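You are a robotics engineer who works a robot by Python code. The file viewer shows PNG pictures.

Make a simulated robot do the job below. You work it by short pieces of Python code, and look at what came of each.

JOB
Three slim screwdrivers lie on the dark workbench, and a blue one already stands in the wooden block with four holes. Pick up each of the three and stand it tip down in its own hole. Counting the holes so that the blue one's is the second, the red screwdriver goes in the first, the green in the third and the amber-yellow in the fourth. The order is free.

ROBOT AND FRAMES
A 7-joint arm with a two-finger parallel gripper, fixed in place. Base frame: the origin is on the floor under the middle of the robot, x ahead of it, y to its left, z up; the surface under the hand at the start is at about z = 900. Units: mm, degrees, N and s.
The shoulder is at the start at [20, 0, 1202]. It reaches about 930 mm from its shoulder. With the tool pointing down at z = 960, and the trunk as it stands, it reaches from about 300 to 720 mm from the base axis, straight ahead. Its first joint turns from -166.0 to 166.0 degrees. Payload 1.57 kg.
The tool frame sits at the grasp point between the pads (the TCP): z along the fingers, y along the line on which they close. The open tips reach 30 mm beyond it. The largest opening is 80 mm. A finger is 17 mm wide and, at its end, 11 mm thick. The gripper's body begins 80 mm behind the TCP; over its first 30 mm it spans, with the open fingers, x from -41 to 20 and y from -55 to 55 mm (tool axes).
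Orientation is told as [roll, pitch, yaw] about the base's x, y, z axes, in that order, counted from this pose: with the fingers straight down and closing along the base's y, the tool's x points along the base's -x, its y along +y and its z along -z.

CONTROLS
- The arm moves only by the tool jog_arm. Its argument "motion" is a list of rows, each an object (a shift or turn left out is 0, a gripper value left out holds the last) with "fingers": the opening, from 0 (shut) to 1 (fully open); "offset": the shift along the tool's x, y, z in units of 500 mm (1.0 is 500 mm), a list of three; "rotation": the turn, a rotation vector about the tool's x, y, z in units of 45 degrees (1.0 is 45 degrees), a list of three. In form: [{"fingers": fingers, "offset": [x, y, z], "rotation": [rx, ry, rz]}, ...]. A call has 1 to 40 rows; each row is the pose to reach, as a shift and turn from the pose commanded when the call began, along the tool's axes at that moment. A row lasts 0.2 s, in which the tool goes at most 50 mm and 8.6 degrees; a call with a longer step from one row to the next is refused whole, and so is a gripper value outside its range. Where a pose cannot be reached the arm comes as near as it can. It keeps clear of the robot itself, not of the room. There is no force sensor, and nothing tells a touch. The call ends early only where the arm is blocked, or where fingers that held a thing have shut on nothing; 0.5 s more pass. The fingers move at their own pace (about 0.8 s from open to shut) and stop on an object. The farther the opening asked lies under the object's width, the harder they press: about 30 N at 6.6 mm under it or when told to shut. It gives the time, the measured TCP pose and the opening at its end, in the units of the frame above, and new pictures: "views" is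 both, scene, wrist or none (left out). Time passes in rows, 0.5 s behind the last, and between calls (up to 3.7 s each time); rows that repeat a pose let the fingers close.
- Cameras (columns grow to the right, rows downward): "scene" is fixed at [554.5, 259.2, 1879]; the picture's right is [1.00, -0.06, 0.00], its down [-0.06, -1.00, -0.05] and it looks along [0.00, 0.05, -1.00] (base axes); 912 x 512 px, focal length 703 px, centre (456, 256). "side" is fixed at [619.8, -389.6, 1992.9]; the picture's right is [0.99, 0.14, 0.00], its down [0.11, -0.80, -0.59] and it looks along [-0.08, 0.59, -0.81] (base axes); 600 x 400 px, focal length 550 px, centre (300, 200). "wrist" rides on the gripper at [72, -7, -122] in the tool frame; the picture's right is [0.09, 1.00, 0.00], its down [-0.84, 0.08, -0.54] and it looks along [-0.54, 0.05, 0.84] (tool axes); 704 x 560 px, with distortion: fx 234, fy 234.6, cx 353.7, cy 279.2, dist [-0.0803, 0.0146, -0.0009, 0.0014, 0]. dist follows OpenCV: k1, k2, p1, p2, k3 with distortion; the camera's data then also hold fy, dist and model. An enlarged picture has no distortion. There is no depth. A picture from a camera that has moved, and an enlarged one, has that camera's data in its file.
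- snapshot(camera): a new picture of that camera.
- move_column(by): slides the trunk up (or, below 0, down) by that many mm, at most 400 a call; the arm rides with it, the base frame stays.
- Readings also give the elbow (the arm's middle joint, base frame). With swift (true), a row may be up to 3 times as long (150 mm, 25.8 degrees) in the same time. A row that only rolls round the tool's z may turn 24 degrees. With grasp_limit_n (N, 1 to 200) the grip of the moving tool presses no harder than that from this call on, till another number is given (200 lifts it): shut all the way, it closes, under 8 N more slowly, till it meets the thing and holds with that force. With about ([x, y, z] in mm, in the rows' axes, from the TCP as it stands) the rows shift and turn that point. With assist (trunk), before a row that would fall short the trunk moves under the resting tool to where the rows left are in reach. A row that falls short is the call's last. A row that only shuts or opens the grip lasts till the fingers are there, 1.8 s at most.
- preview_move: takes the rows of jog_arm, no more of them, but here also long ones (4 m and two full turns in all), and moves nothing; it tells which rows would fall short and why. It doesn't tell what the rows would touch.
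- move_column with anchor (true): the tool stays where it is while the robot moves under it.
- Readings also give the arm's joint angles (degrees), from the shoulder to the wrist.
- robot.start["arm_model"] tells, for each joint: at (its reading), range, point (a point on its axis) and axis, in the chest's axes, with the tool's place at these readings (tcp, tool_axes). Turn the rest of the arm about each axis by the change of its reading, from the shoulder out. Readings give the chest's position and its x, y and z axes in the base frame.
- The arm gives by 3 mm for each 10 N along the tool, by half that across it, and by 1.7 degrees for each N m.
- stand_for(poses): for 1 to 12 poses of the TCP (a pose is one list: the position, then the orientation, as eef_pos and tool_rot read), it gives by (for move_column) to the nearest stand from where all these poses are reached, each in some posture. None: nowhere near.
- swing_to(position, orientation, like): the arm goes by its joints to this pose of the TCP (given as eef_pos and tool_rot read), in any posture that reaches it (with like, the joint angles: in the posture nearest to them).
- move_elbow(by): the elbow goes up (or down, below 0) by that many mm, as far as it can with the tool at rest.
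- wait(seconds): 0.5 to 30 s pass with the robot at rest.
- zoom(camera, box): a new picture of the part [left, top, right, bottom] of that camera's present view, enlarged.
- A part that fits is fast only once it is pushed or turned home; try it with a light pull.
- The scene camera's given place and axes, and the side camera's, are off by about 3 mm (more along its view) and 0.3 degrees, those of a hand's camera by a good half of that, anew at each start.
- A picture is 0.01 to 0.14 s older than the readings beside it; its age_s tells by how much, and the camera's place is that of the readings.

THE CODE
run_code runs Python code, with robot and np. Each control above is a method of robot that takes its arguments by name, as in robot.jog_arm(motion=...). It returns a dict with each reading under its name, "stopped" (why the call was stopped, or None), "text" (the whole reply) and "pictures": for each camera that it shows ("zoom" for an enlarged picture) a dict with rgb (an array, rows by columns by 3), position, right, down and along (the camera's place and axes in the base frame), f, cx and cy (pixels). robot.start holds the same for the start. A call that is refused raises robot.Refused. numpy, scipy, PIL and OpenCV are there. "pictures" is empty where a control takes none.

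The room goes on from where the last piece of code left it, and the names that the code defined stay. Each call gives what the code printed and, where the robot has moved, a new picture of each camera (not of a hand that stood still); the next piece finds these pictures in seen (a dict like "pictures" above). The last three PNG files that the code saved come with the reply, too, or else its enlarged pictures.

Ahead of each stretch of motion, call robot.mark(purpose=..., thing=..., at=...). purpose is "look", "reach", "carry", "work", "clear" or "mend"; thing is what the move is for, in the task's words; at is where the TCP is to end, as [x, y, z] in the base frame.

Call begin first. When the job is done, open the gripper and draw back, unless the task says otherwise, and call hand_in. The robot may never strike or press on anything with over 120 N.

Request:
begin()

```text
The code runs in /workdir/runs/start0.
t: 0.0
eef_pos: [495.8, 96.8, 1141.6]
tool_rot: [0.0, 0.0, 0.1]
grip_width: 80.0
joint angles: [-10.5, 24.2, 1.4, 97.6, -0.7, 58.2, 12.1]
elbow: [196.4, 33.0, 1517.6]
trunk travel left (down, up): [-382.0, 98.0]
chest position: [-0.2, 0.9, 1202.0]
chest axes: [[1.0, 0.0, 0.0], [0.0, 1.0, 0.0], [0.0, 0.0, 1.0]]
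at 0 s; pictures: scene, wrist, side
```

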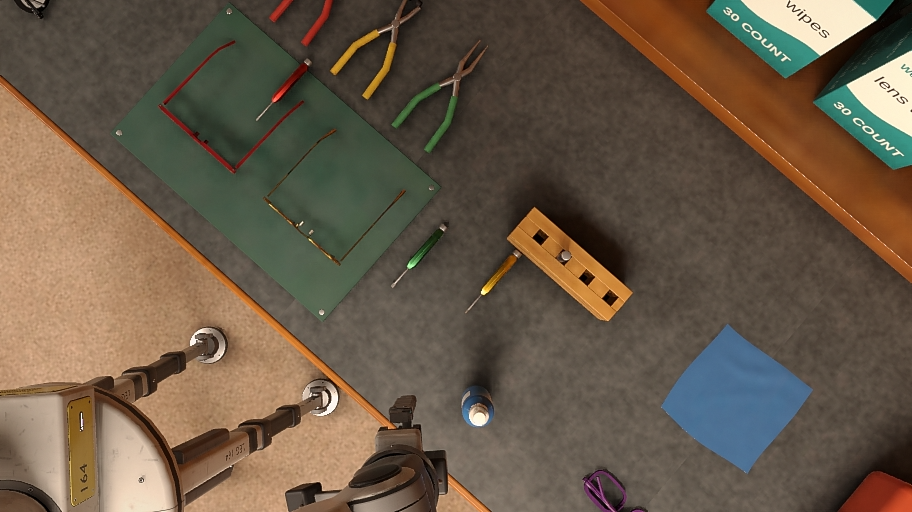

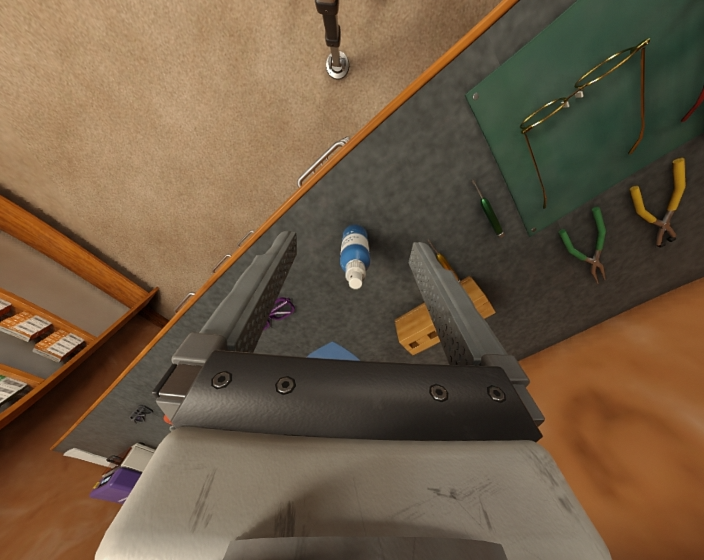

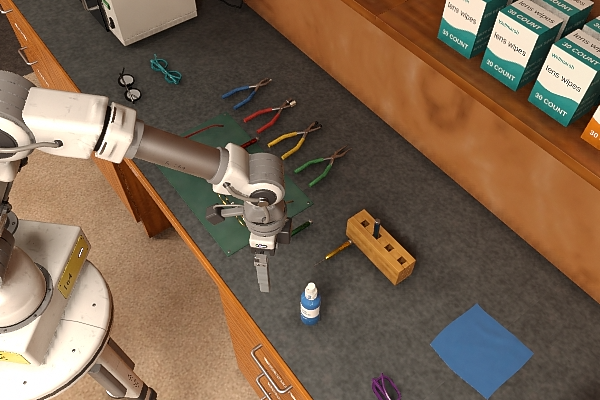

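```python
from PIL import Image
print(robot.start.keys())
print(robot.start['text'])
print(robot.start['arm_model'])
for k,v in robot.start['pictures'].items(): print(k,{a:b for a,b in v.items() if a!='rgb'})
Z={}
def zoom(name,cam,box):
    r=robot.zoom(camera=cam,box=box)
    p=list(r['pictures'].values())[0]; Z[name]=p
    Image.fromarray(p['rgb']).save(name+'.png')
    print(name,p['rgb'].shape,{a:b for a,b in p.items() if a!='rgb'})
    return p
zoom('block','scene',[490,185,650,335])
zoom('gy','scene',[380,200,540,330])
zoom('red','scene',[220,30,350,150])
```

```text
dict_keys(['stopped', 'text', 't', 'eef_pos', 'tool_rot', 'grip_width', 'joint angles', 'elbow', 'trunk travel left (down, up)', 'chest position', 'chest axes', 'pictures', 'arm_model'])
t: 0.0
eef_pos: [495.8, 96.8, 1141.6]
tool_rot: [0.0, 0.0, 0.1]
grip_width: 80.0
joint angles: [-10.5, 24.2, 1.4, 97.6, -0.7, 58.2, 12.1]
elbow: [196.4, 33.0, 1517.6]
trunk travel left (down, up): [-382.0, 98.0]
chest position: [-0.2, 0.9, 1202.0]
chest axes: [[1.0, 0.0, 0.0], [0.0, 1.0, 0.0], [0.0, 0.0, 1.0]]
{'at': [-10.5, 24.2, 1.37, 97.64, -0.67, 58.17, 12.1], 'range': [[-164.0, 164.0], [-84.0, 118.0], [-147.0, 147.0], [2.0, 147.0], [-164.0, 164.0], [-115.0, 115.0], [-172.0, 172.0]], 'point': [[20.0, 0.0, -140.0], [20.0, 0.0, 0.0], [63.5, 8.1, 98.5], [195.6, 33.4, 314.4], [303.7, 56.1, 286.0], [495.8, 97.3, 164.1], [495.8, 97.3, 94.1]], 'axis': [[0.0, 0.0, -1.0], [-0.1822, 0.9833, 0.0], [0.403, 0.0747, 0.9121], [-0.2036, 0.979, 0.0098], [0.8308, 0.178, -0.5273], [-0.2096, 0.9778, -0.0001], [0.0001, -0.0001, -1.0]], 'slides': [False, False, False, False, False, False, False], 'tcp': [495.8, 97.3, -60.9], 'tool_axes': [[-1.0, 0.0, -0.0001], [0.0, 1.0, -0.0001], [0.0001, -0.0001, -1.0]]}
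scene {'position': array([ 554.5,  259.2, 1879. ]), 'right': array([ 0.9979, -0.0645,  0.    ]), 'down': array([-0.0645, -0.9968, -0.0482]), 'along': array([ 0.0031,  0.0481, -0.9988]), 'f': 703.4, 'cx': 456.0, 'cy': 256.0, 'age_s': 0.033}
wrist {'position': array([ 424.4,   89.7, 1262.9]), 'right': array([-9.300e-02,  9.956e-01, -6.000e-04]), 'down': array([0.8367, 0.0785, 0.5421]), 'along': array([ 0.5398,  0.05  , -0.8403]), 'f': 234.0, 'cx': 353.7, 'cy': 279.2, 'fy': 234.6, 'dist': array([-0.0803,  0.0146, -0.0009,  0.0014,  0.    ]), 'model': 'radial', 'age_s': 0.024}
side {'position': array([ 619.8, -389.6, 1992.9]), 'right': array([0.9905, 0.1373, 0.    ]), 'down': array([ 0.1106, -0.7982, -0.5922]), 'along': array([-0.0813,  0.5866, -0.8058]), 'f': 549.5, 'cx': 300.0, 'cy': 200.0, 'age_s': 0.045}
block (512, 912, 3) {'position': array([ 554.5,  259.2, 1879. ]), 'right': array([ 0.9979, -0.0645,  0.    ]), 'down': array([-0.0645, -0.9968, -0.0482]), 'along': array([ 0.0031,  0.0481, -0.9988]), 'f': 2400.8, 'cx': 66.9, 'cy': 242.3, 'age_s': 0.033}
gy (512, 912, 3) {'position': array([ 554.5,  259.2, 1879. ]), 'right': array([ 0.9979, -0.0645,  0.    ]), 'down': array([-0.0645, -0.9968, -0.0482]), 'along': array([ 0.0031,  0.0481, -0.9988]), 'f': 2770.1, 'cx': 440.2, 'cy': 220.6, 'age_s': 0.033}
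red (512, 912, 3) {'position': array([ 554.5,  259.2, 1879. ]), 'right': array([ 0.9979, -0.0645,  0.    ]), 'down': array([-0.0645, -0.9968, -0.0482]), 'along': array([ 0.0031,  0.0481, -0.9988]), 'f': 3001.0, 'cx': 1185.6, 'cy': 964.3, 'age_s': 0.033}
at 0 s; pictures: block.png, gy.png, red.png
```

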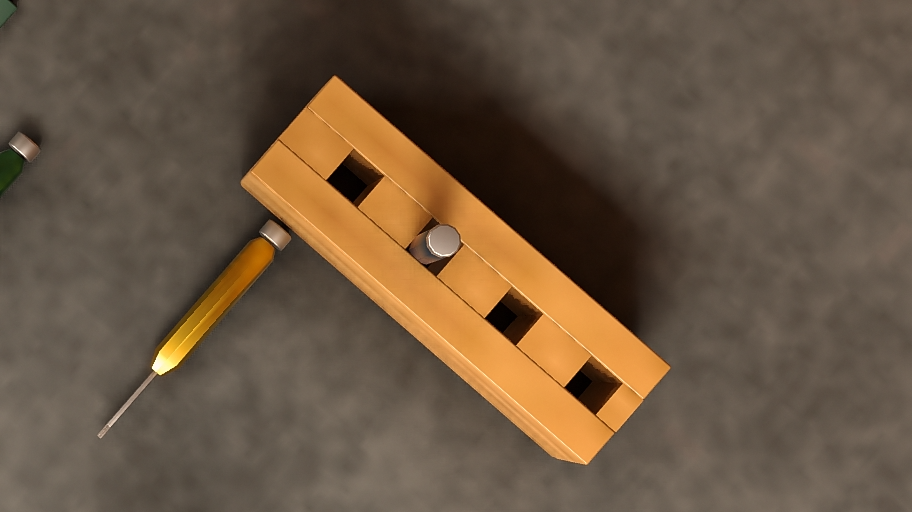

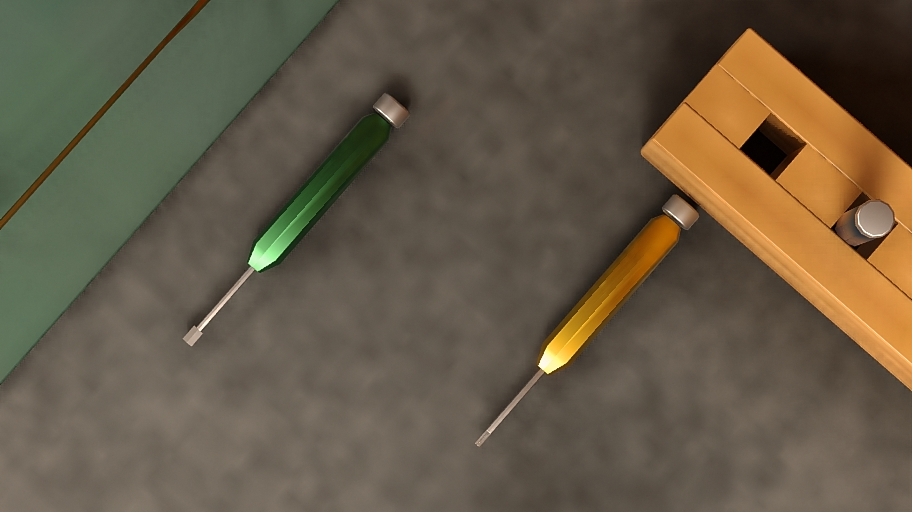

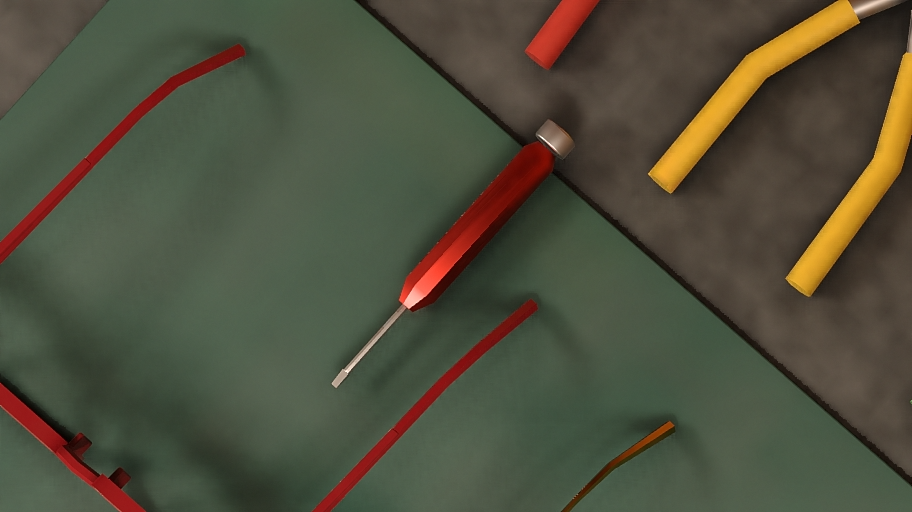

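```python
zoom('sblock','side',[315,195,425,295])
zoom('sred','side',[170,90,330,260])
zoom('wblock','wrist',[380,160,520,360])
```

```text
sblock (400, 600, 3) {'position': array([ 619.8, -389.6, 1992.9]), 'right': array([0.9905, 0.1373, 0.    ]), 'down': array([ 0.1106, -0.7982, -0.5922]), 'along': array([-0.0813,  0.5866, -0.8058]), 'f': 2198.0, 'cx': 20.0, 'cy': 20.0, 'age_s': 0.045}
sred (400, 600, 3) {'position': array([ 619.8, -389.6, 1992.9]), 'right': array([0.9905, 0.1373, 0.    ]), 'down': array([ 0.1106, -0.7982, -0.5922]), 'along': array([-0.0813,  0.5866, -0.8058]), 'f': 1292.9, 'cx': 417.6, 'cy': 258.8, 'age_s': 0.045}
wblock (563, 704, 3) {'position': array([ 424.4,   89.7, 1262.9]), 'right': array([-9.300e-02,  9.956e-01, -6.000e-04]), 'down': array([0.8367, 0.0785, 0.5421]), 'along': array([ 0.5398,  0.05  , -0.8403]), 'f': 626.8, 'cx': 81.4, 'cy': 336.2, 'age_s': 0.024}
at 0 s; pictures: sblock.png, sred.png, wblock.png
```

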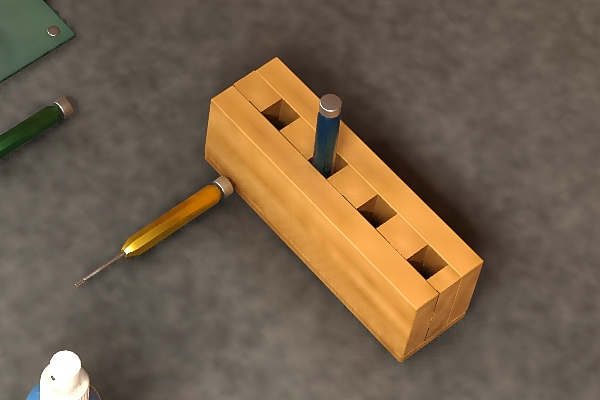

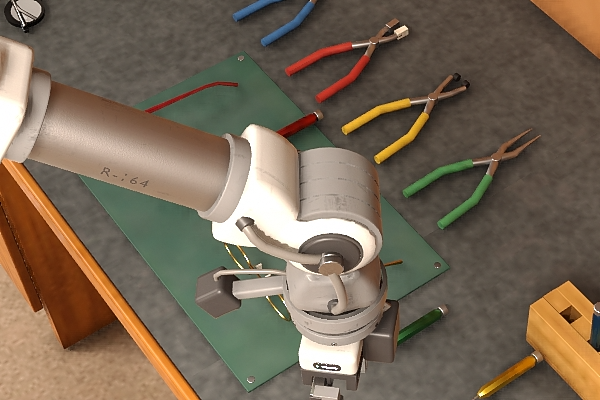

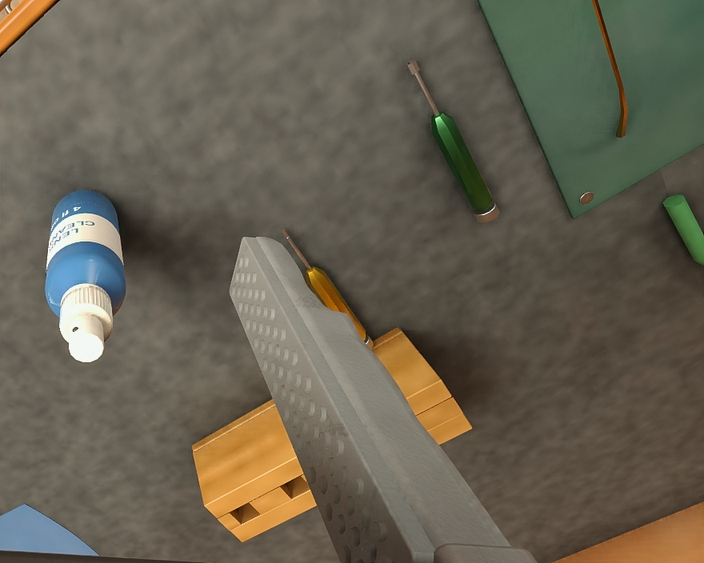

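```python
import cv2
from scipy.spatial.transform import Rotation as Rot, Slerp
np.set_printoptions(precision=1,suppress=True,linewidth=150)
def ray(p,uv):
    u,v=uv
    if 'dist' in p and p.get('dist') is not None:
        K=np.array([[p['f'],0,p['cx']],[0,p.get('fy',p['f']),p['cy']],[0,0,1.]])
        x,y=cv2.undistortPointsIter(np.array([[[u,v]]],float),K,np.array(p['dist'],float),None,None,(3,100,1e-9))[0,0]
    else:
        x,y=(u-p['cx'])/p['f'],(v-p['cy'])/p['f']
    d=x*np.array(p['right'])+y*np.array(p['down'])+np.array(p['along'])
    return np.array(p['position'],float),d/np.linalg.norm(d)
def onz(p,uv,z):
    o,d=ray(p,uv); return o+d*(z-o[2])/d[2]
def tri(*obs):
    A=np.zeros((3,3));b=np.zeros(3);rs=[]
    for p,uv in obs:
        o,d=ray(p,uv);M=np.eye(3)-np.outer(d,d);A+=M;b+=M@o;rs.append((o,M))
    X=np.linalg.solve(A,b)
    return X,np.array([np.linalg.norm(M@(X-o)) for o,M in rs])
def proj(p,X):
    d=np.array(X,float)-p['position'];z=d@p['along'];x=d@p['right']/z;y=d@p['down']/z
    if p.get('dist') is not None:
        k1,k2,p1,p2,k3=p['dist'];r2=x*x+y*y;k=1+k1*r2+k2*r2**2+k3*r2**3
        x,y=x*k+2*p1*x*y+p2*(r2+2*x*x),y*k+p1*(r2+2*y*y)+2*p2*x*y
    return np.array([p['cx']+p['f']*x,p['cy']+p.get('fy',p['f'])*y])
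B,S,G,W=Z['block'],Z['sblock'],Z['gy'],Z['wblock']
for n,o in dict(
 cornA=[(B,(335,75)),(S,(277,57))],
 cornB=[(B,(242,181)),(S,(211,99))],
 cornC=[(B,(670,368)),(S,(483,261))],
 cornD=[(B,(587,464)),(S,(418,310))],
 cornDlow=[(B,(555,457)),(S,(401,362))],
 bluetop=[(B,(443,240)),(S,(330,102))],
 ytip=[(G,(478,444)),(S,(76,285))],
 ytipw=[(G,(478,444)),(S,(76,285)),(W,(285,231))],
 ycap=[(G,(681,212)),(S,(224,186))],
 gcap=[(G,(391,111)),(S,(65,106))],
 gcapw=[(G,(391,111)),(S,(65,106)),(W,(487,214))],
 gtip=[(G,(192,336)),(W,(414,68))],
 rcap=[(Z['red'],(555,139)),(Z['sred'],(320,116))],
 rgl=[(Z['red'],(243,50)),(Z['sred'],(238,84))],
 ).items(): print(n,*tri(*o))
zoom('h12','scene',[515,215,585,275])
zoom('h34','scene',[565,258,635,318])
zoom('sh','side',[340,205,420,272])
```

```text
cornA [665.8 362.  952.2] [0.4 0.4]
cornB [628.4 323.  958. ] [2.3 2.3]
cornC [786.1 240.5 953.8] [0.2 0.2]
cornD [751.9 205.8 952.9] [0.5 0.5]
cornDlow [751.5 206.  892.9] [0.1 0.1]
bluetop [ 693.4  293.1 1011.8] [0.5 0.5]
ytip [566.1 226.8 898. ] [0.4 0.4]
ytipw [566.5 227.  901.8] [0.8 2.  2.3]
ycap [643.6 304.  898.3] [0.7 0.7]
gcap [543.8 346.4 899.6] [1.2 1.2]
gcapw [544.1 345.9 903.4] [1.4 1.9 1.4]
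gtip [468.2 271.1 905.9] [0.3 0.3]
rcap [368.6 593.7 897.4] [2.2 2.2]
rgl [265.7 630.3 897.3] [1.1 1.1]
h12 (512, 912, 3) {'position': array([ 554.5,  259.2, 1879. ]), 'right': array([ 1. , -0.1,  0. ]), 'down': array([-0.1, -1. , -0. ]), 'along': array([ 0.,  0., -1.]), 'f': 6002.0, 'cx': -346.1, 'cy': 349.9, 'age_s': 0.033}
h34 (512, 912, 3) {'position': array([ 554.5,  259.2, 1879. ]), 'right': array([ 1. , -0.1,  0. ]), 'down': array([-0.1, -1. , -0. ]), 'along': array([ 0.,  0., -1.]), 'f': 6002.0, 'cx': -772.8, 'cy': -17.1, 'age_s': 0.033}
sh (400, 600, 3) {'position': array([ 619.8, -389.6, 1992.9]), 'right': array([1. , 0.1, 0. ]), 'down': array([ 0.1, -0.8, -0.6]), 'along': array([-0.1,  0.6, -0.8]), 'f': 3280.6, 'cx': -177.6, 'cy': -29.9, 'age_s': 0.045}
at 0 s; pictures: h12.png, h34.png, sh.png
```

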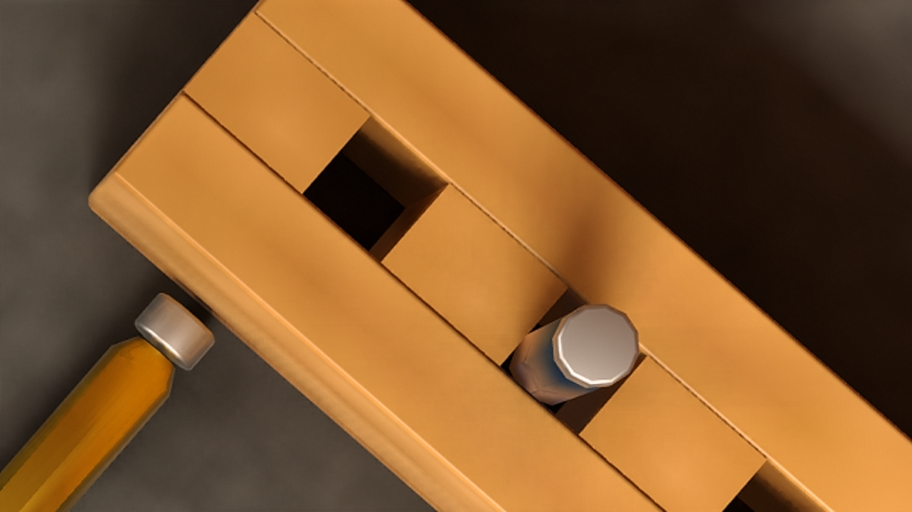

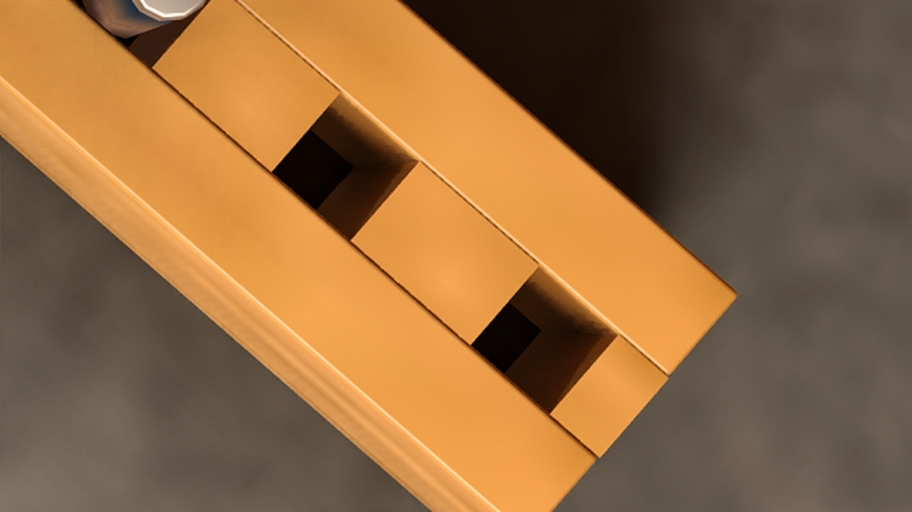

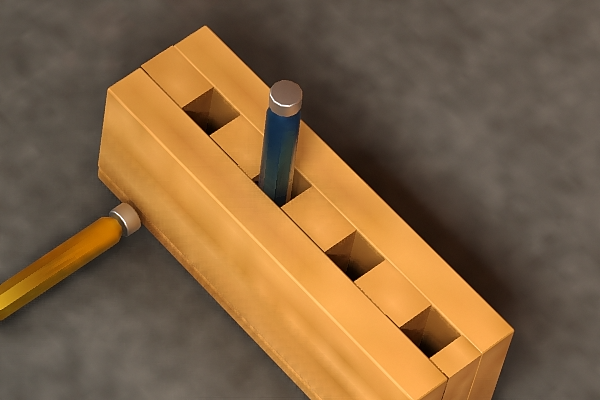

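```python
H12,H34,SH=Z['h12'],Z['h34'],Z['sh']
hs={1:(H12,[(370,116),(448,183),(381,262),(303,193)],[(214,88),(241,114),(209,135),(183,108)]),
3:(H34,[(340,93),(419,161),(352,240),(273,171)],[(356,230),(386,260),(353,282),(325,252)]),
4:(H34,[(539,265),(617,334),(551,413),(471,344)],[(431,305),(462,335),(429,357),(399,328)])}
for k,(p,a,b) in hs.items():
    P=np.array([tri((p,u),(SH,v))[0] for u,v in zip(a,b)])
    print(k,P,P.mean(0),np.linalg.norm(P-np.roll(P,1,0),axis=1))
    for z in (954,960): print('  ',np.mean([onz(p,u,z) for u in a],0))
R_=Z['red']
for n,p,pts in [('g',G,[(399,102),(381,120),(254,267),(187,342)]),('y',G,[(688,203),(671,222),(543,371),(477,445)]),('r',R_,[(563,130),(545,149),(405,306),(334,386)])]:
    for z in (900,906):
        P=np.array([onz(p,u,z) for u in pts]);d=P[-1]-P[0]
        print(n,z,P[0],P[-1],np.linalg.norm(P-P[0],axis=1),np.degrees(np.arctan2(d[1],d[0])))
print('glasses arm',[onz(R_,u,903) for u in [(535,305),(445,385),(395,430),(322,510)]])
print('pliers',[onz(R_,u,903) for u in [(538,60),(660,183)]])
print('bottle',tri((robot.start['pictures']['scene'],(480,414)),(S,(65,360)),(W,(86,347))))
zoom('bottle','scene',[440,370,520,440])
zoom('hand','side',[190,140,330,300])
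zoom('hand2','scene',[270,380,470,512])
```

```text
1 [[670.8 332.9 952.2]
 [681.9 321.7 953.2]
 [670.5 310.1 953.7]
 [659.6 321.6 952.8]] [670.7 321.6 953. ] [15.9 15.8 16.2 15.9]
   [670.2 321.5 954. ]
   [669.5 321.1 960. ]
3 [[727.7 275.7 953.2]
 [739.2 264.5 952.7]
 [727.7 253.  953.4]
 [716.6 264.4 953.4]] [727.8 264.4 953.2] [15.9 16.1 16.3 15.9]
   [727.6 264.4 954. ]
   [726.4 264.4 960. ]
4 [[756.3 247.3 953. ]
 [767.6 236.  953.3]
 [756.1 224.6 954.4]
 [745.  235.9 953.2]] [756.3 235.9 953.5] [16.1 16.  16.3 15.9]
   [756.1 235.9 954. ]
   [754.8 236.1 960. ]
g 900 [545.7 349.3 900. ] [465.6 269.3 900. ] [  0.    9.   77.8 113.2] -135.0388947550712
g 906 [545.7 348.8 906. ] [466.1 269.2 906. ] [  0.    9.   77.3 112.5] -135.03889475507117
y 900 [645.5 306.9 900. ] [565.4 226.5 900. ] [  0.    9.   78.6 113.5] -134.88239008327537
y 906 [644.9 306.6 906. ] [565.3 226.7 906. ] [  0.    9.   78.1 112.8] -134.88239008327534
r 900 [369.7 595.6 900. ] [289.7 514.9 900. ] [  0.    8.7  78.3 113.6] -134.7709597485873
r 906 [370.8 593.5 906. ] [291.3 513.4 906. ] [  0.    8.6  77.9 112.9] -134.77095974858736
glasses arm [array([357.9, 536.8, 903. ]), array([326.9, 512.1, 903. ]), array([309.8, 498.3, 903. ]), array([284.5, 473.4, 903. ])]
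pliers [array([363.3, 618.5, 903. ]), array([401.2, 574.8, 903. ])]
bottle (array([ 573.8,  107.8, 1036. ]), array([2.7, 1. , 2.6]))
bottle (512, 912, 3) {'position': array([ 554.5,  259.2, 1879. ]), 'right': array([ 1. , -0.1,  0. ]), 'down': array([-0.1, -1. , -0. ]), 'along': array([ 0.,  0., -1.]), 'f': 5144.5, 'cx': 280.5, 'cy': -833.8, 'age_s': 0.033}
hand (400, 600, 3) {'position': array([ 619.8, -389.6, 1992.9]), 'right': array([1. , 0.1, 0. ]), 'down': array([ 0.1, -0.8, -0.6]), 'along': array([-0.1,  0.6, -0.8]), 'f': 1373.7, 'cx': 400.0, 'cy': 150.0, 'age_s': 0.045}
hand2 (512, 912, 3) {'position': array([ 554.5,  259.2, 1879. ]), 'right': array([ 1. , -0.1,  0. ]), 'down': array([-0.1, -1. , -0. ]), 'along': array([ 0.,  0., -1.]), 'f': 2728.2, 'cx': 789.6, 'cy': -481.0, 'age_s': 0.033}
at 0 s; pictures: bottle.png, hand.png, hand2.png
```

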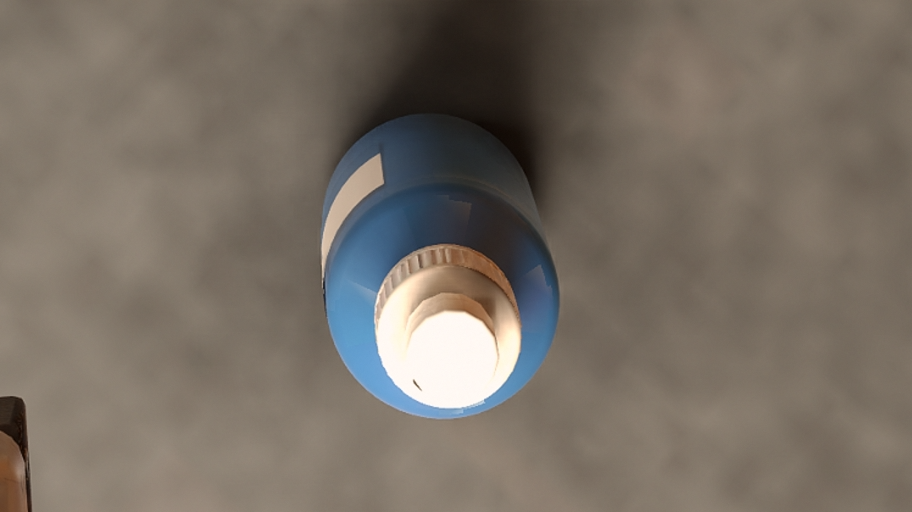

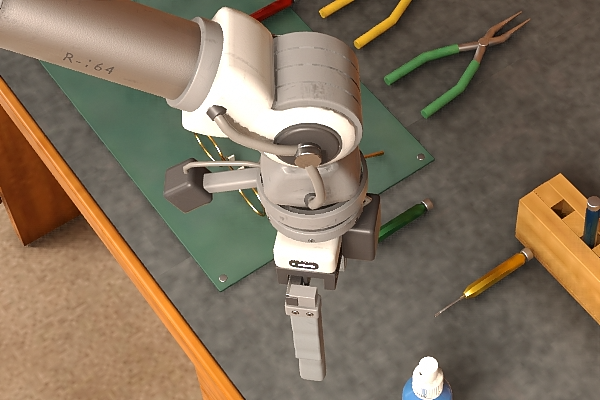

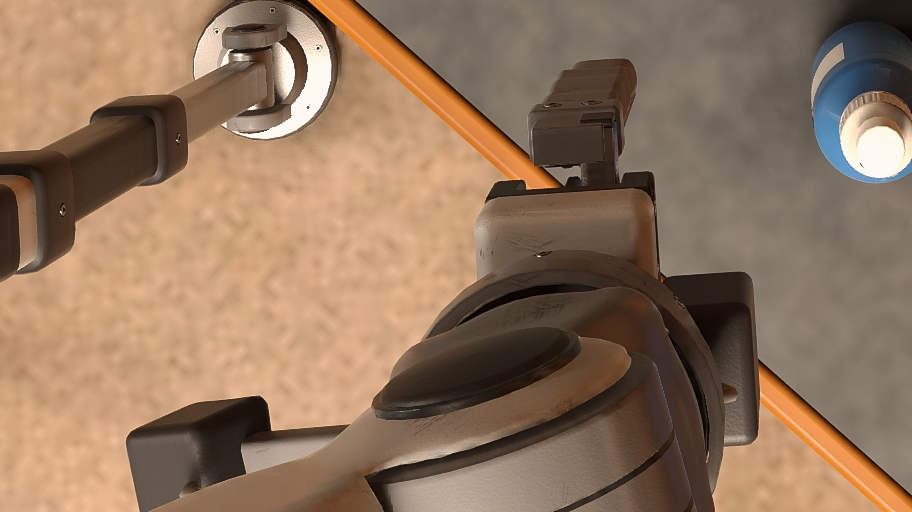

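```python
def zoom(name,cam,box,save=True):
    r=robot.zoom(camera=cam,box=[int(round(b)) for b in box])
    p=list(r['pictures'].values())[0]; Z[name]=p; p['cam']=cam
    if save: Image.fromarray(p['rgb']).save(name+'.png')
    return p
zoom('w0_a','wrist',[420,160,560,272],False)
zoom('w0_b','wrist',[380,260,510,364],False)
zoom('w0_c','wrist',[420,60,560,172],False)
zoom('w0_d','wrist',[300,60,620,315],False)
zoom('s0_a','scene',[290,170,540,340],False)
zoom('d0_a','side',[210,190,430,335],False)
zoom('camh_s','scene',[275,465,355,512])
zoom('camh_d','side',[195,190,265,240])
zoom('fing','wrist',[200,210,500,380])
```

```text
at 0 s; pictures: camh_s.png, camh_d.png, fing.png
```

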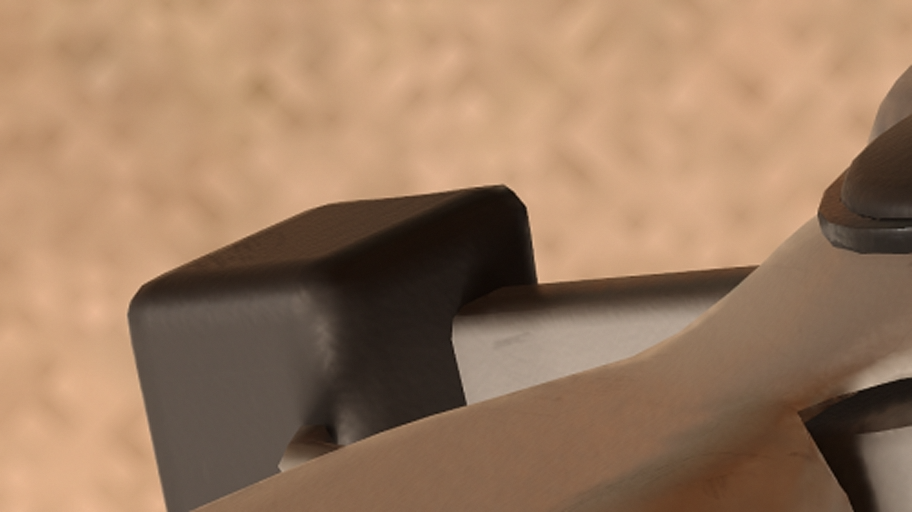

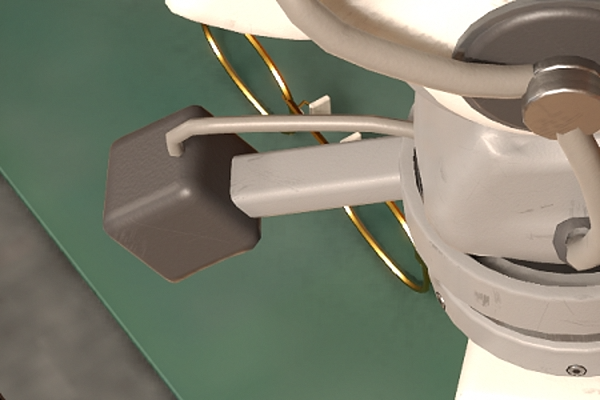

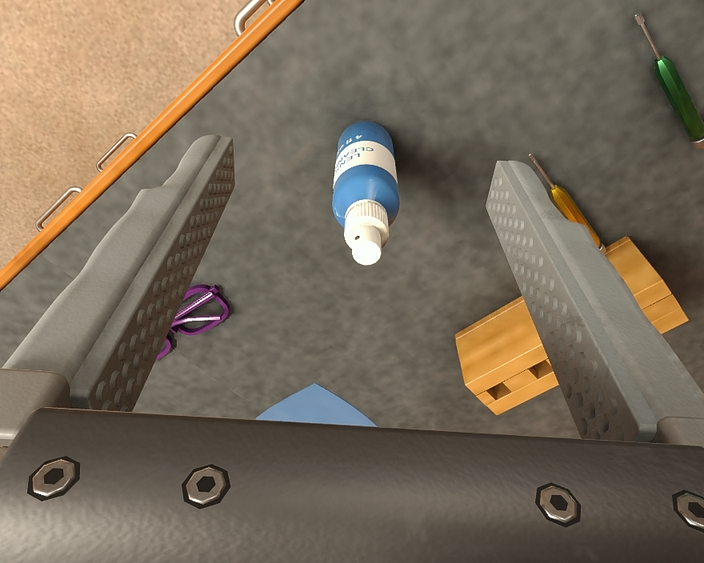

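```python
from scipy.optimize import least_squares
R0=np.diag([-1.,1,-1])
def Rof(rpy): return Rot.from_euler('xyz',rpy,degrees=True).as_matrix()@R0
def rpyof(R): return Rot.from_matrix(R@R0.T).as_euler('xyz',degrees=True)
st=robot.start
P_s,R_s=np.array(st['eef_pos']),Rof(st['tool_rot'])
def totool(X,P=P_s,R=R_s): return R.T@(np.array(X)-P)
def onplane(p,uv,X0,n):
    o,d=ray(p,uv); return o+d*((np.array(X0)-o)@n)/(d@n)
wc=st['pictures']['wrist']
for hw in (14,15,16,17):
    a=onplane(Z['camh_s'],(128,310),wc['position']+hw*wc['right'],wc['right'])
    b=onplane(Z['camh_d'],(103,222),wc['position']-hw*wc['right'],wc['right'])
    print('housing',hw,totool(a),totool(b))
F=Z['fing']
for uv,y in [((232,137),-40),((235,180),-40),((497,160),40),((486,204),40)]:
    print('pad corner',totool(onplane(F,uv,P_s+R_s[:,1]*y,R_s[:,1])))
am=st['arm_model']
def fk(q,chest=np.array([0,0,1202.]),allp=False):
    R=np.eye(3);t=np.zeros(3);pts=[]
    for i in range(7):
        p=np.array(am['point'][i]);a=np.array(am['axis'][i]);a=a/np.linalg.norm(a)
        pts.append(R@p+t+chest)
        Ri=Rot.from_rotvec(a*np.radians(q[i]-am['at'][i])).as_matrix()
        t=R@(p-Ri@p)+t;R=R@Ri
    P=R@np.array(am['tcp'])+t+chest;Rt=R@np.array(am['tool_axes']).T
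    return (P,Rt,pts) if allp else (P,Rt)
lo,hi=np.array(am['range']).T
def ik(P,R,q0,chest=np.array([0,0,1202.])):
    def f(q):
        p,r=fk(q,chest)
        return np.r_[p-P,300*Rot.from_matrix(r@R.T).as_rotvec(),0.02*q[2],0.002*(q-q0)]
    s=least_squares(f,np.clip(q0,lo+.1,hi-.1),bounds=(lo,hi));return s.x,np.linalg.norm(s.fun[:6])
u=np.array([1,1,0])/2**.5; v=np.array([-1,1,0])/2**.5
caps={'y':np.array([644.9,306.6,906.5]),'g':np.array([545.7,348.8,906.5]),'r':np.array([371.2,592.8,908.5])}
holes={'y':np.array([755,236,960.]),'g':np.array([726.6,264.4,960]),'r':np.array([669.7,321.2,960])}
q_s=np.array(st['joint angles'])
for k,al,psi in [('y',3,3),('y',5,3),('g',15,22),('g',18,22),('r',5,30)]:
    Rg=Rof([0,al,45]);Pg=caps[k]-22*u-25*Rg[:,2]
    q,e=ik(Pg,Rg,q_s);print(k,al,'grasp',Pg,Rg[:,2],q,round(e,2))
    Rp=Rof([0,al-90,psi]);Pp=holes[k]+[0,0,38]-25*Rp[:,2]
    q,e=ik(Pp,Rp,np.array([-25,60,0,80,0,-50,0.]));print('   place',Pp,q,round(e,2),fk(q,allp=True)[2][5])
```

```text
housing 14 [  92.1    5.2 -151.7] [  90.3  -22.8 -139.5]
housing 15 [  91.1    6.3 -155.9] [  89.8  -23.7 -141. ]
housing 16 [  90.     7.4 -160. ] [  89.4  -24.7 -142.5]
housing 17 [  88.9    8.5 -164.1] [  88.9  -25.6 -144. ]
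pad corner [ 11.1 -40.   24.7]
pad corner [ -3.5 -40.   26.1]
pad corner [10.  40.  27.4]
pad corner [-5.4 40.  27.4]
y 3 grasp [630.3 292.  931.5] [-0. -0. -1.] [-25.9  77.2   0.1  34.3  -1.2  71.4 -18.7] 0.0
   place [730.1 234.7 999.3] [-24.7  69.2  -0.   83.6  24.7 -61.9 -11. ] 0.0 [ 505.7  222.9 1011.1]
y 5 grasp [630.9 292.6 931.4] [-0.1 -0.1 -1. ] [-26.1  81.1   0.1  26.1  -1.8  77.5 -18.4] 0.0
   place [ 730.1  234.7 1000.2] [-24.6  68.   -0.   84.3  25.2 -59.5 -11.5] 0.0 [ 506.3  222.9 1019.8]
g 15 grasp [534.7 337.8 930.6] [-0.2 -0.2 -1. ] [-34.2  73.3   0.2  43.9  -3.   77.6  -9.7] 0.0
   place [ 704.2  255.4 1004.5] [-19.8  60.2  -0.   93.   -2.8 -48.3   1.3] 0.0 [ 502.7  173.9 1062.7]
g 18 grasp [535.6 338.7 930.3] [-0.2 -0.2 -1. ] [-34.4  77.6   0.1  35.5  -3.4  84.6  -9.7] 0.0
   place [ 704.6  255.5 1005.7] [-19.8  58.9  -0.   92.9  -3.  -43.8   1.5] 0.0 [ 506.2  175.3 1075.3]
r 5 grasp [357.2 578.8 933.4] [-0.1 -0.1 -1. ] [-59.3  77.5   0.2  33.4   1.1  74.   14. ] 0.0
   place [ 648.1  308.7 1000.2] [-24.4  63.5   0.   98.2  -6.1 -66.8   1.9] 0.0 [ 454.   196.7 1019.8]
at 0 s; pictures: none, as the robot has not moved
```

```python
cmd={'P':P_s.copy(),'R':R_s.copy(),'f':1.0}
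last=st; LOG=[]
def rows_of(poses):
    rows=[]
    for P,R,f in poses:
        r={'offset':[float(x) for x in cmd['R'].T@(P-cmd['P'])/500],'rotation':[float(x) for x in np.degrees(Rot.from_matrix(cmd['R'].T@R).as_rotvec())/45]}
        if f is not None: r['fingers']=float(f)
        rows.append(r)
    return rows
def sample(fun,step=38,ang=6.5,nmin=2):
    # fun(s)->(P,R,f); eased, evenly paced rows
    ss=np.linspace(0,1,401);ps=[fun(s) for s in ss]
    c=np.r_[0,np.cumsum([max(np.linalg.norm(b[0]-a[0])/step,np.degrees(Rot.from_matrix(a[1].T@b[1]).magnitude())/ang,1e-7) for a,b in zip(ps,ps[1:])])]
    n=nmin
    while True:
        w=np.minimum(1,np.minimum(np.arange(1,n+1),np.arange(n,0,-1))/2.6)
        if w.sum()>=c[-1]: break
        n+=1
    return [fun(s) for s in np.interp(np.cumsum(w)/w.sum()*c[-1],c,ss)]
def bez(pts,s):
    pts=[np.array(p,float) for p in pts]
    while len(pts)>1: pts=[a+(b-a)*s for a,b in zip(pts,pts[1:])]
    return pts[0]
def sm(s,a=0,b=1):
    x=np.clip((s-a)/(b-a),0,1);return x*x*(3-2*x)
def slerp(Ra,Rb,s): return Ra@Rot.from_rotvec(s*Rot.from_matrix(Ra.T@Rb).as_rotvec()).as_matrix()
def curve(pts,R=None,f=None,rwin=(0,1),fwin=(0,.6),**kw):
    P0,Ra,f0=cmd['P'].copy(),cmd['R'].copy(),cmd['f'];Rb=Ra if R is None else R
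    return sample(lambda s:(bez([P0]+list(pts),s),slerp(Ra,Rb,np.clip((s-rwin[0])/(rwin[1]-rwin[0]),0,1)),None if f is None else (f if s>=fwin[0] else f0)),**kw)
def run(poses,**kw):
    global last
    r=robot.jog_arm(motion=rows_of(poses),**kw);last=r
    cmd['P'],cmd['R']=poses[-1][0].copy(),poses[-1][1].copy()
    fs=[p[2] for p in poses if p[2] is not None]
    if fs: cmd['f']=fs[-1]
    print(len(poses),'rows; stopped:',r['stopped']);print(r['text']);print('cmd',cmd['P'],rpyof(cmd['R']))
    LOG.append((dict(cmd),{k:x for k,x in r.items() if k!='pictures'}))
    return r
Rg=Rof([0,4,45]);Pg=caps['y']-23*u-25*Rg[:,2]
Ph=Pg+[0,0,55]
poses=curve([[560,200,1150],Ph+[-8,-8,110],Ph],Rg,f=0.38,rwin=(0,.8),fwin=(0.1,1))
for p in poses: print(p[0],rpyof(p[1]),p[2])
pv=robot.preview_move(motion=rows_of(poses));print(pv['text'])
```

```text
[ 503.   108.4 1142.3] [-0.1  0.2  2.2] 1.0
[ 517.7  131.4 1142.1] [-0.2  0.6  6.5] 0.38
[ 536.9  160.9 1138.3] [-0.3  1.1 12.3] 0.38
[ 556.   189.4 1130.3] [-0.4  1.6 18.3] 0.38
[ 573.7  215.3 1118.1] [-0.4  2.2 24.4] 0.38
[ 589.8  238.2 1101.7] [-0.3  2.7 30.4] 0.38
[ 603.7  257.6 1081.3] [-0.2  3.3 36.5] 0.38
[ 615.2  273.1 1056.7] [-0.1  3.8 42.5] 0.38
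[ 624.2  284.8 1026.3] [-0.  4. 45.] 0.38
[628.6 290.2 999.9] [-0.  4. 45.] 0.38
[629.9 291.6 986.4] [-0.  4. 45.] 0.38
every row is in reach
at 0 s; pictures: scene, wrist, side
```

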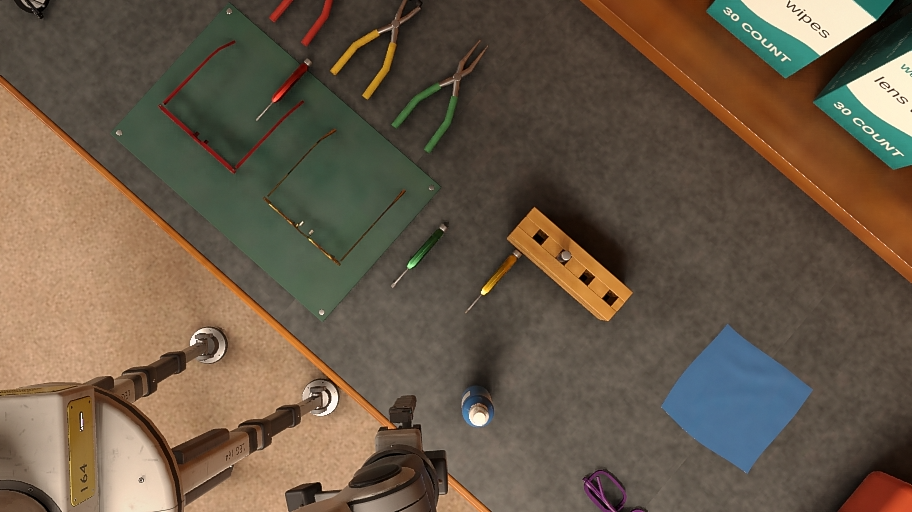

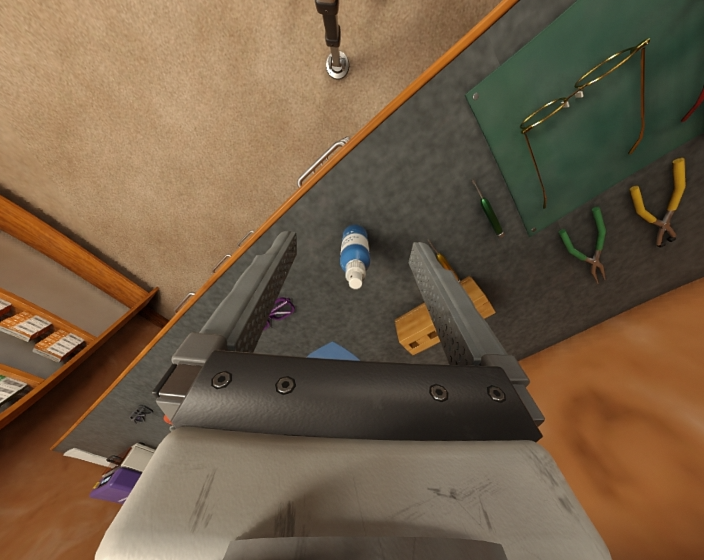

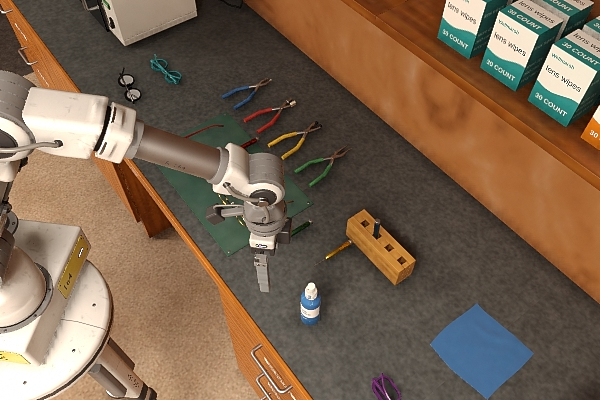

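```python
robot.mark(purpose='reach',thing='amber-yellow screwdriver',at=[float(x) for x in Pg])
r=run(poses)
zoom('w1_all','wrist',[150,80,600,440],False)
zoom('w1_g','wrist',[400,120,600,330],False)
zoom('w1_a','wrist',[240,140,480,360])
zoom('d1','side',[300,170,440,295])
```

```text
11 rows; stopped: None
t: 2.8
eef_pos: [630.5, 292.3, 987.5]
tool_rot: [-0.1, 4.2, 44.7]
grip_width: 30.2
joint angles: [-23.4, 73.5, 9.7, 32.8, -10.9, 78.1, -15.6]
elbow: [343.0, 145.3, 1271.3]
joints allow a turn about the tool's z of: [200.0, -160.0]
trunk travel left (down, up): [-382.0, 98.0]
chest position: [-0.3, 0.9, 1202.0]
chest axes: [[1.0, 0.0, 0.0001], [0.0, 1.0, 0.0], [-0.0001, 0.0, 1.0]]
cmd [629.9 291.6 986.4] [-0.  4. 45.]
at 3 s; pictures: scene, wrist, side, w1_a.png, d1.png
```

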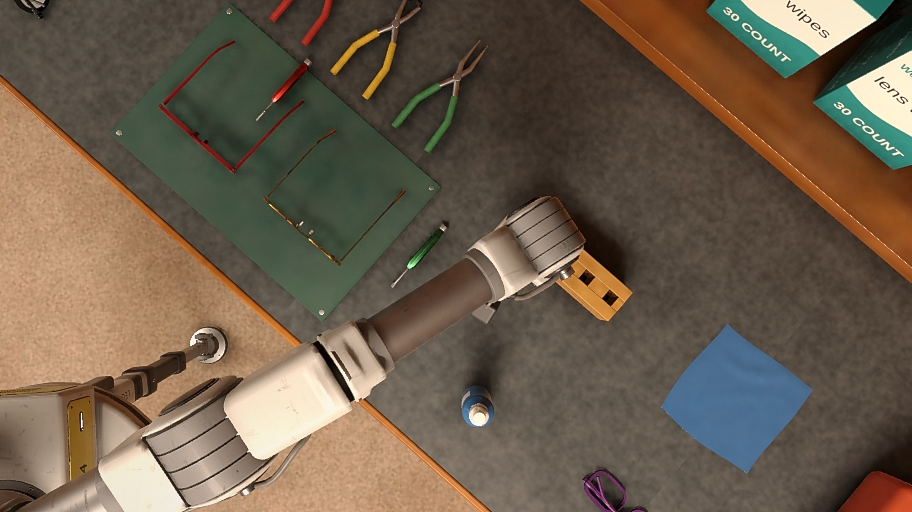

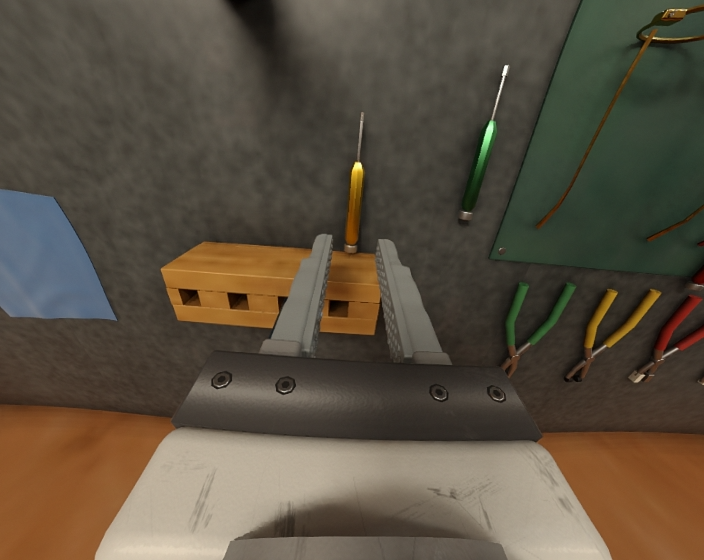

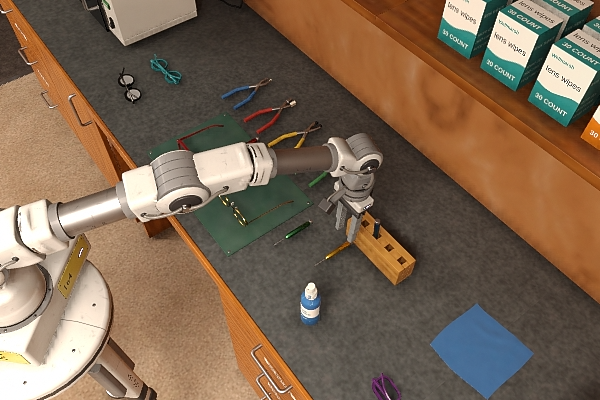

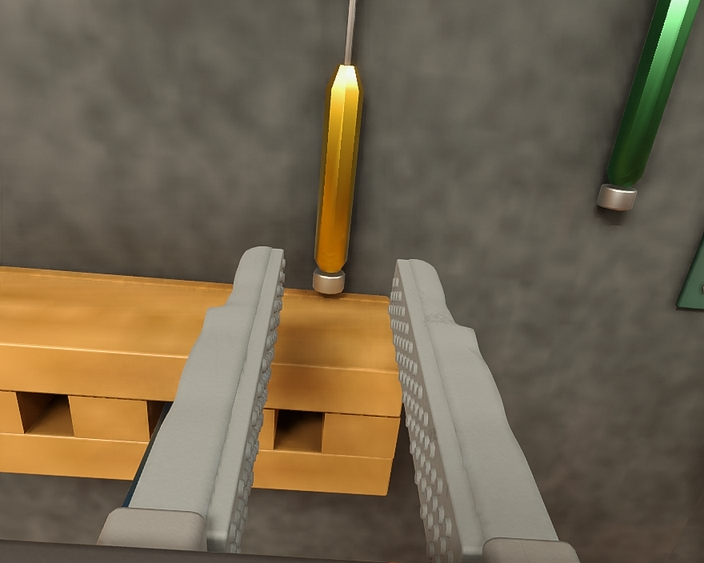

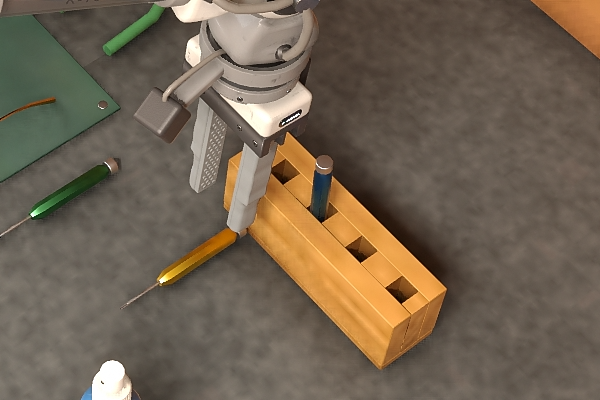

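```python
zoom('w1_b','wrist',[150,225,400,345])
zoom('w1_c','wrist',[335,55,560,275])
zoom('w1_f','wrist',[305,215,405,295])
```

```text
at 3 s; pictures: w1_b.png, w1_c.png, w1_f.png
```

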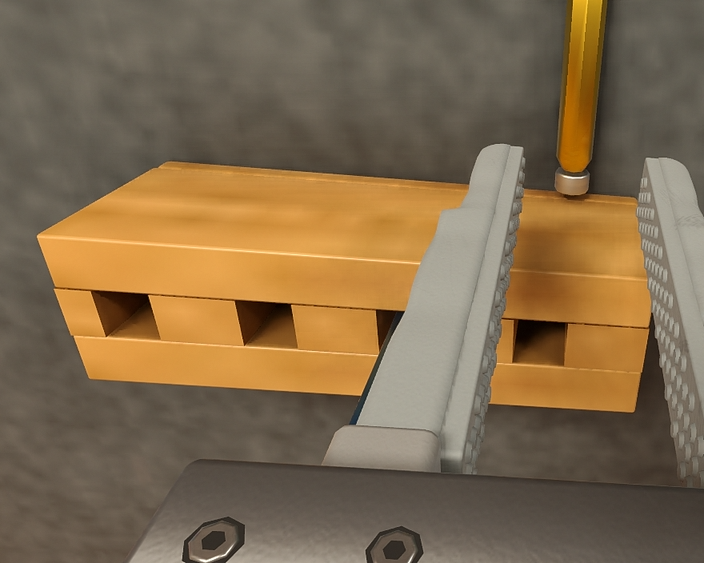

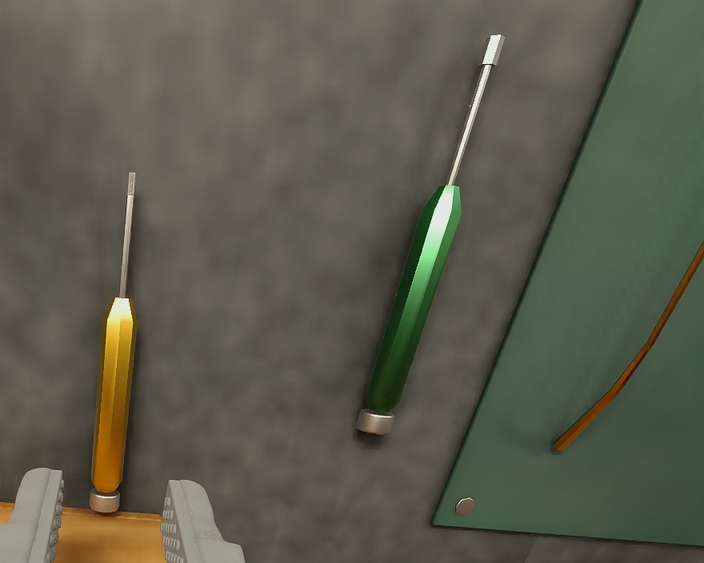

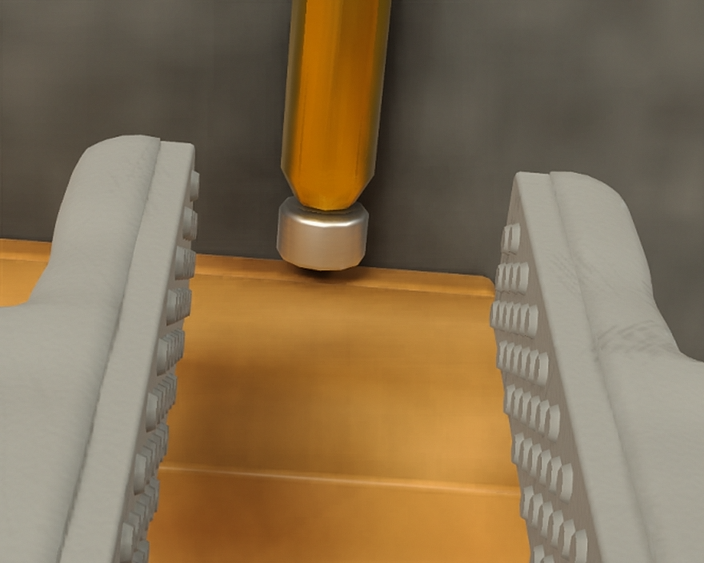

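```python
for n in ('w0_a','s0_a'): Image.fromarray(Z[n]['rgb']).save(n+'.png')
zoom('d1_b','side',[268,200,368,270])
```

```text
at 3 s; pictures: w0_a.png, s0_a.png, d1_b.png
```

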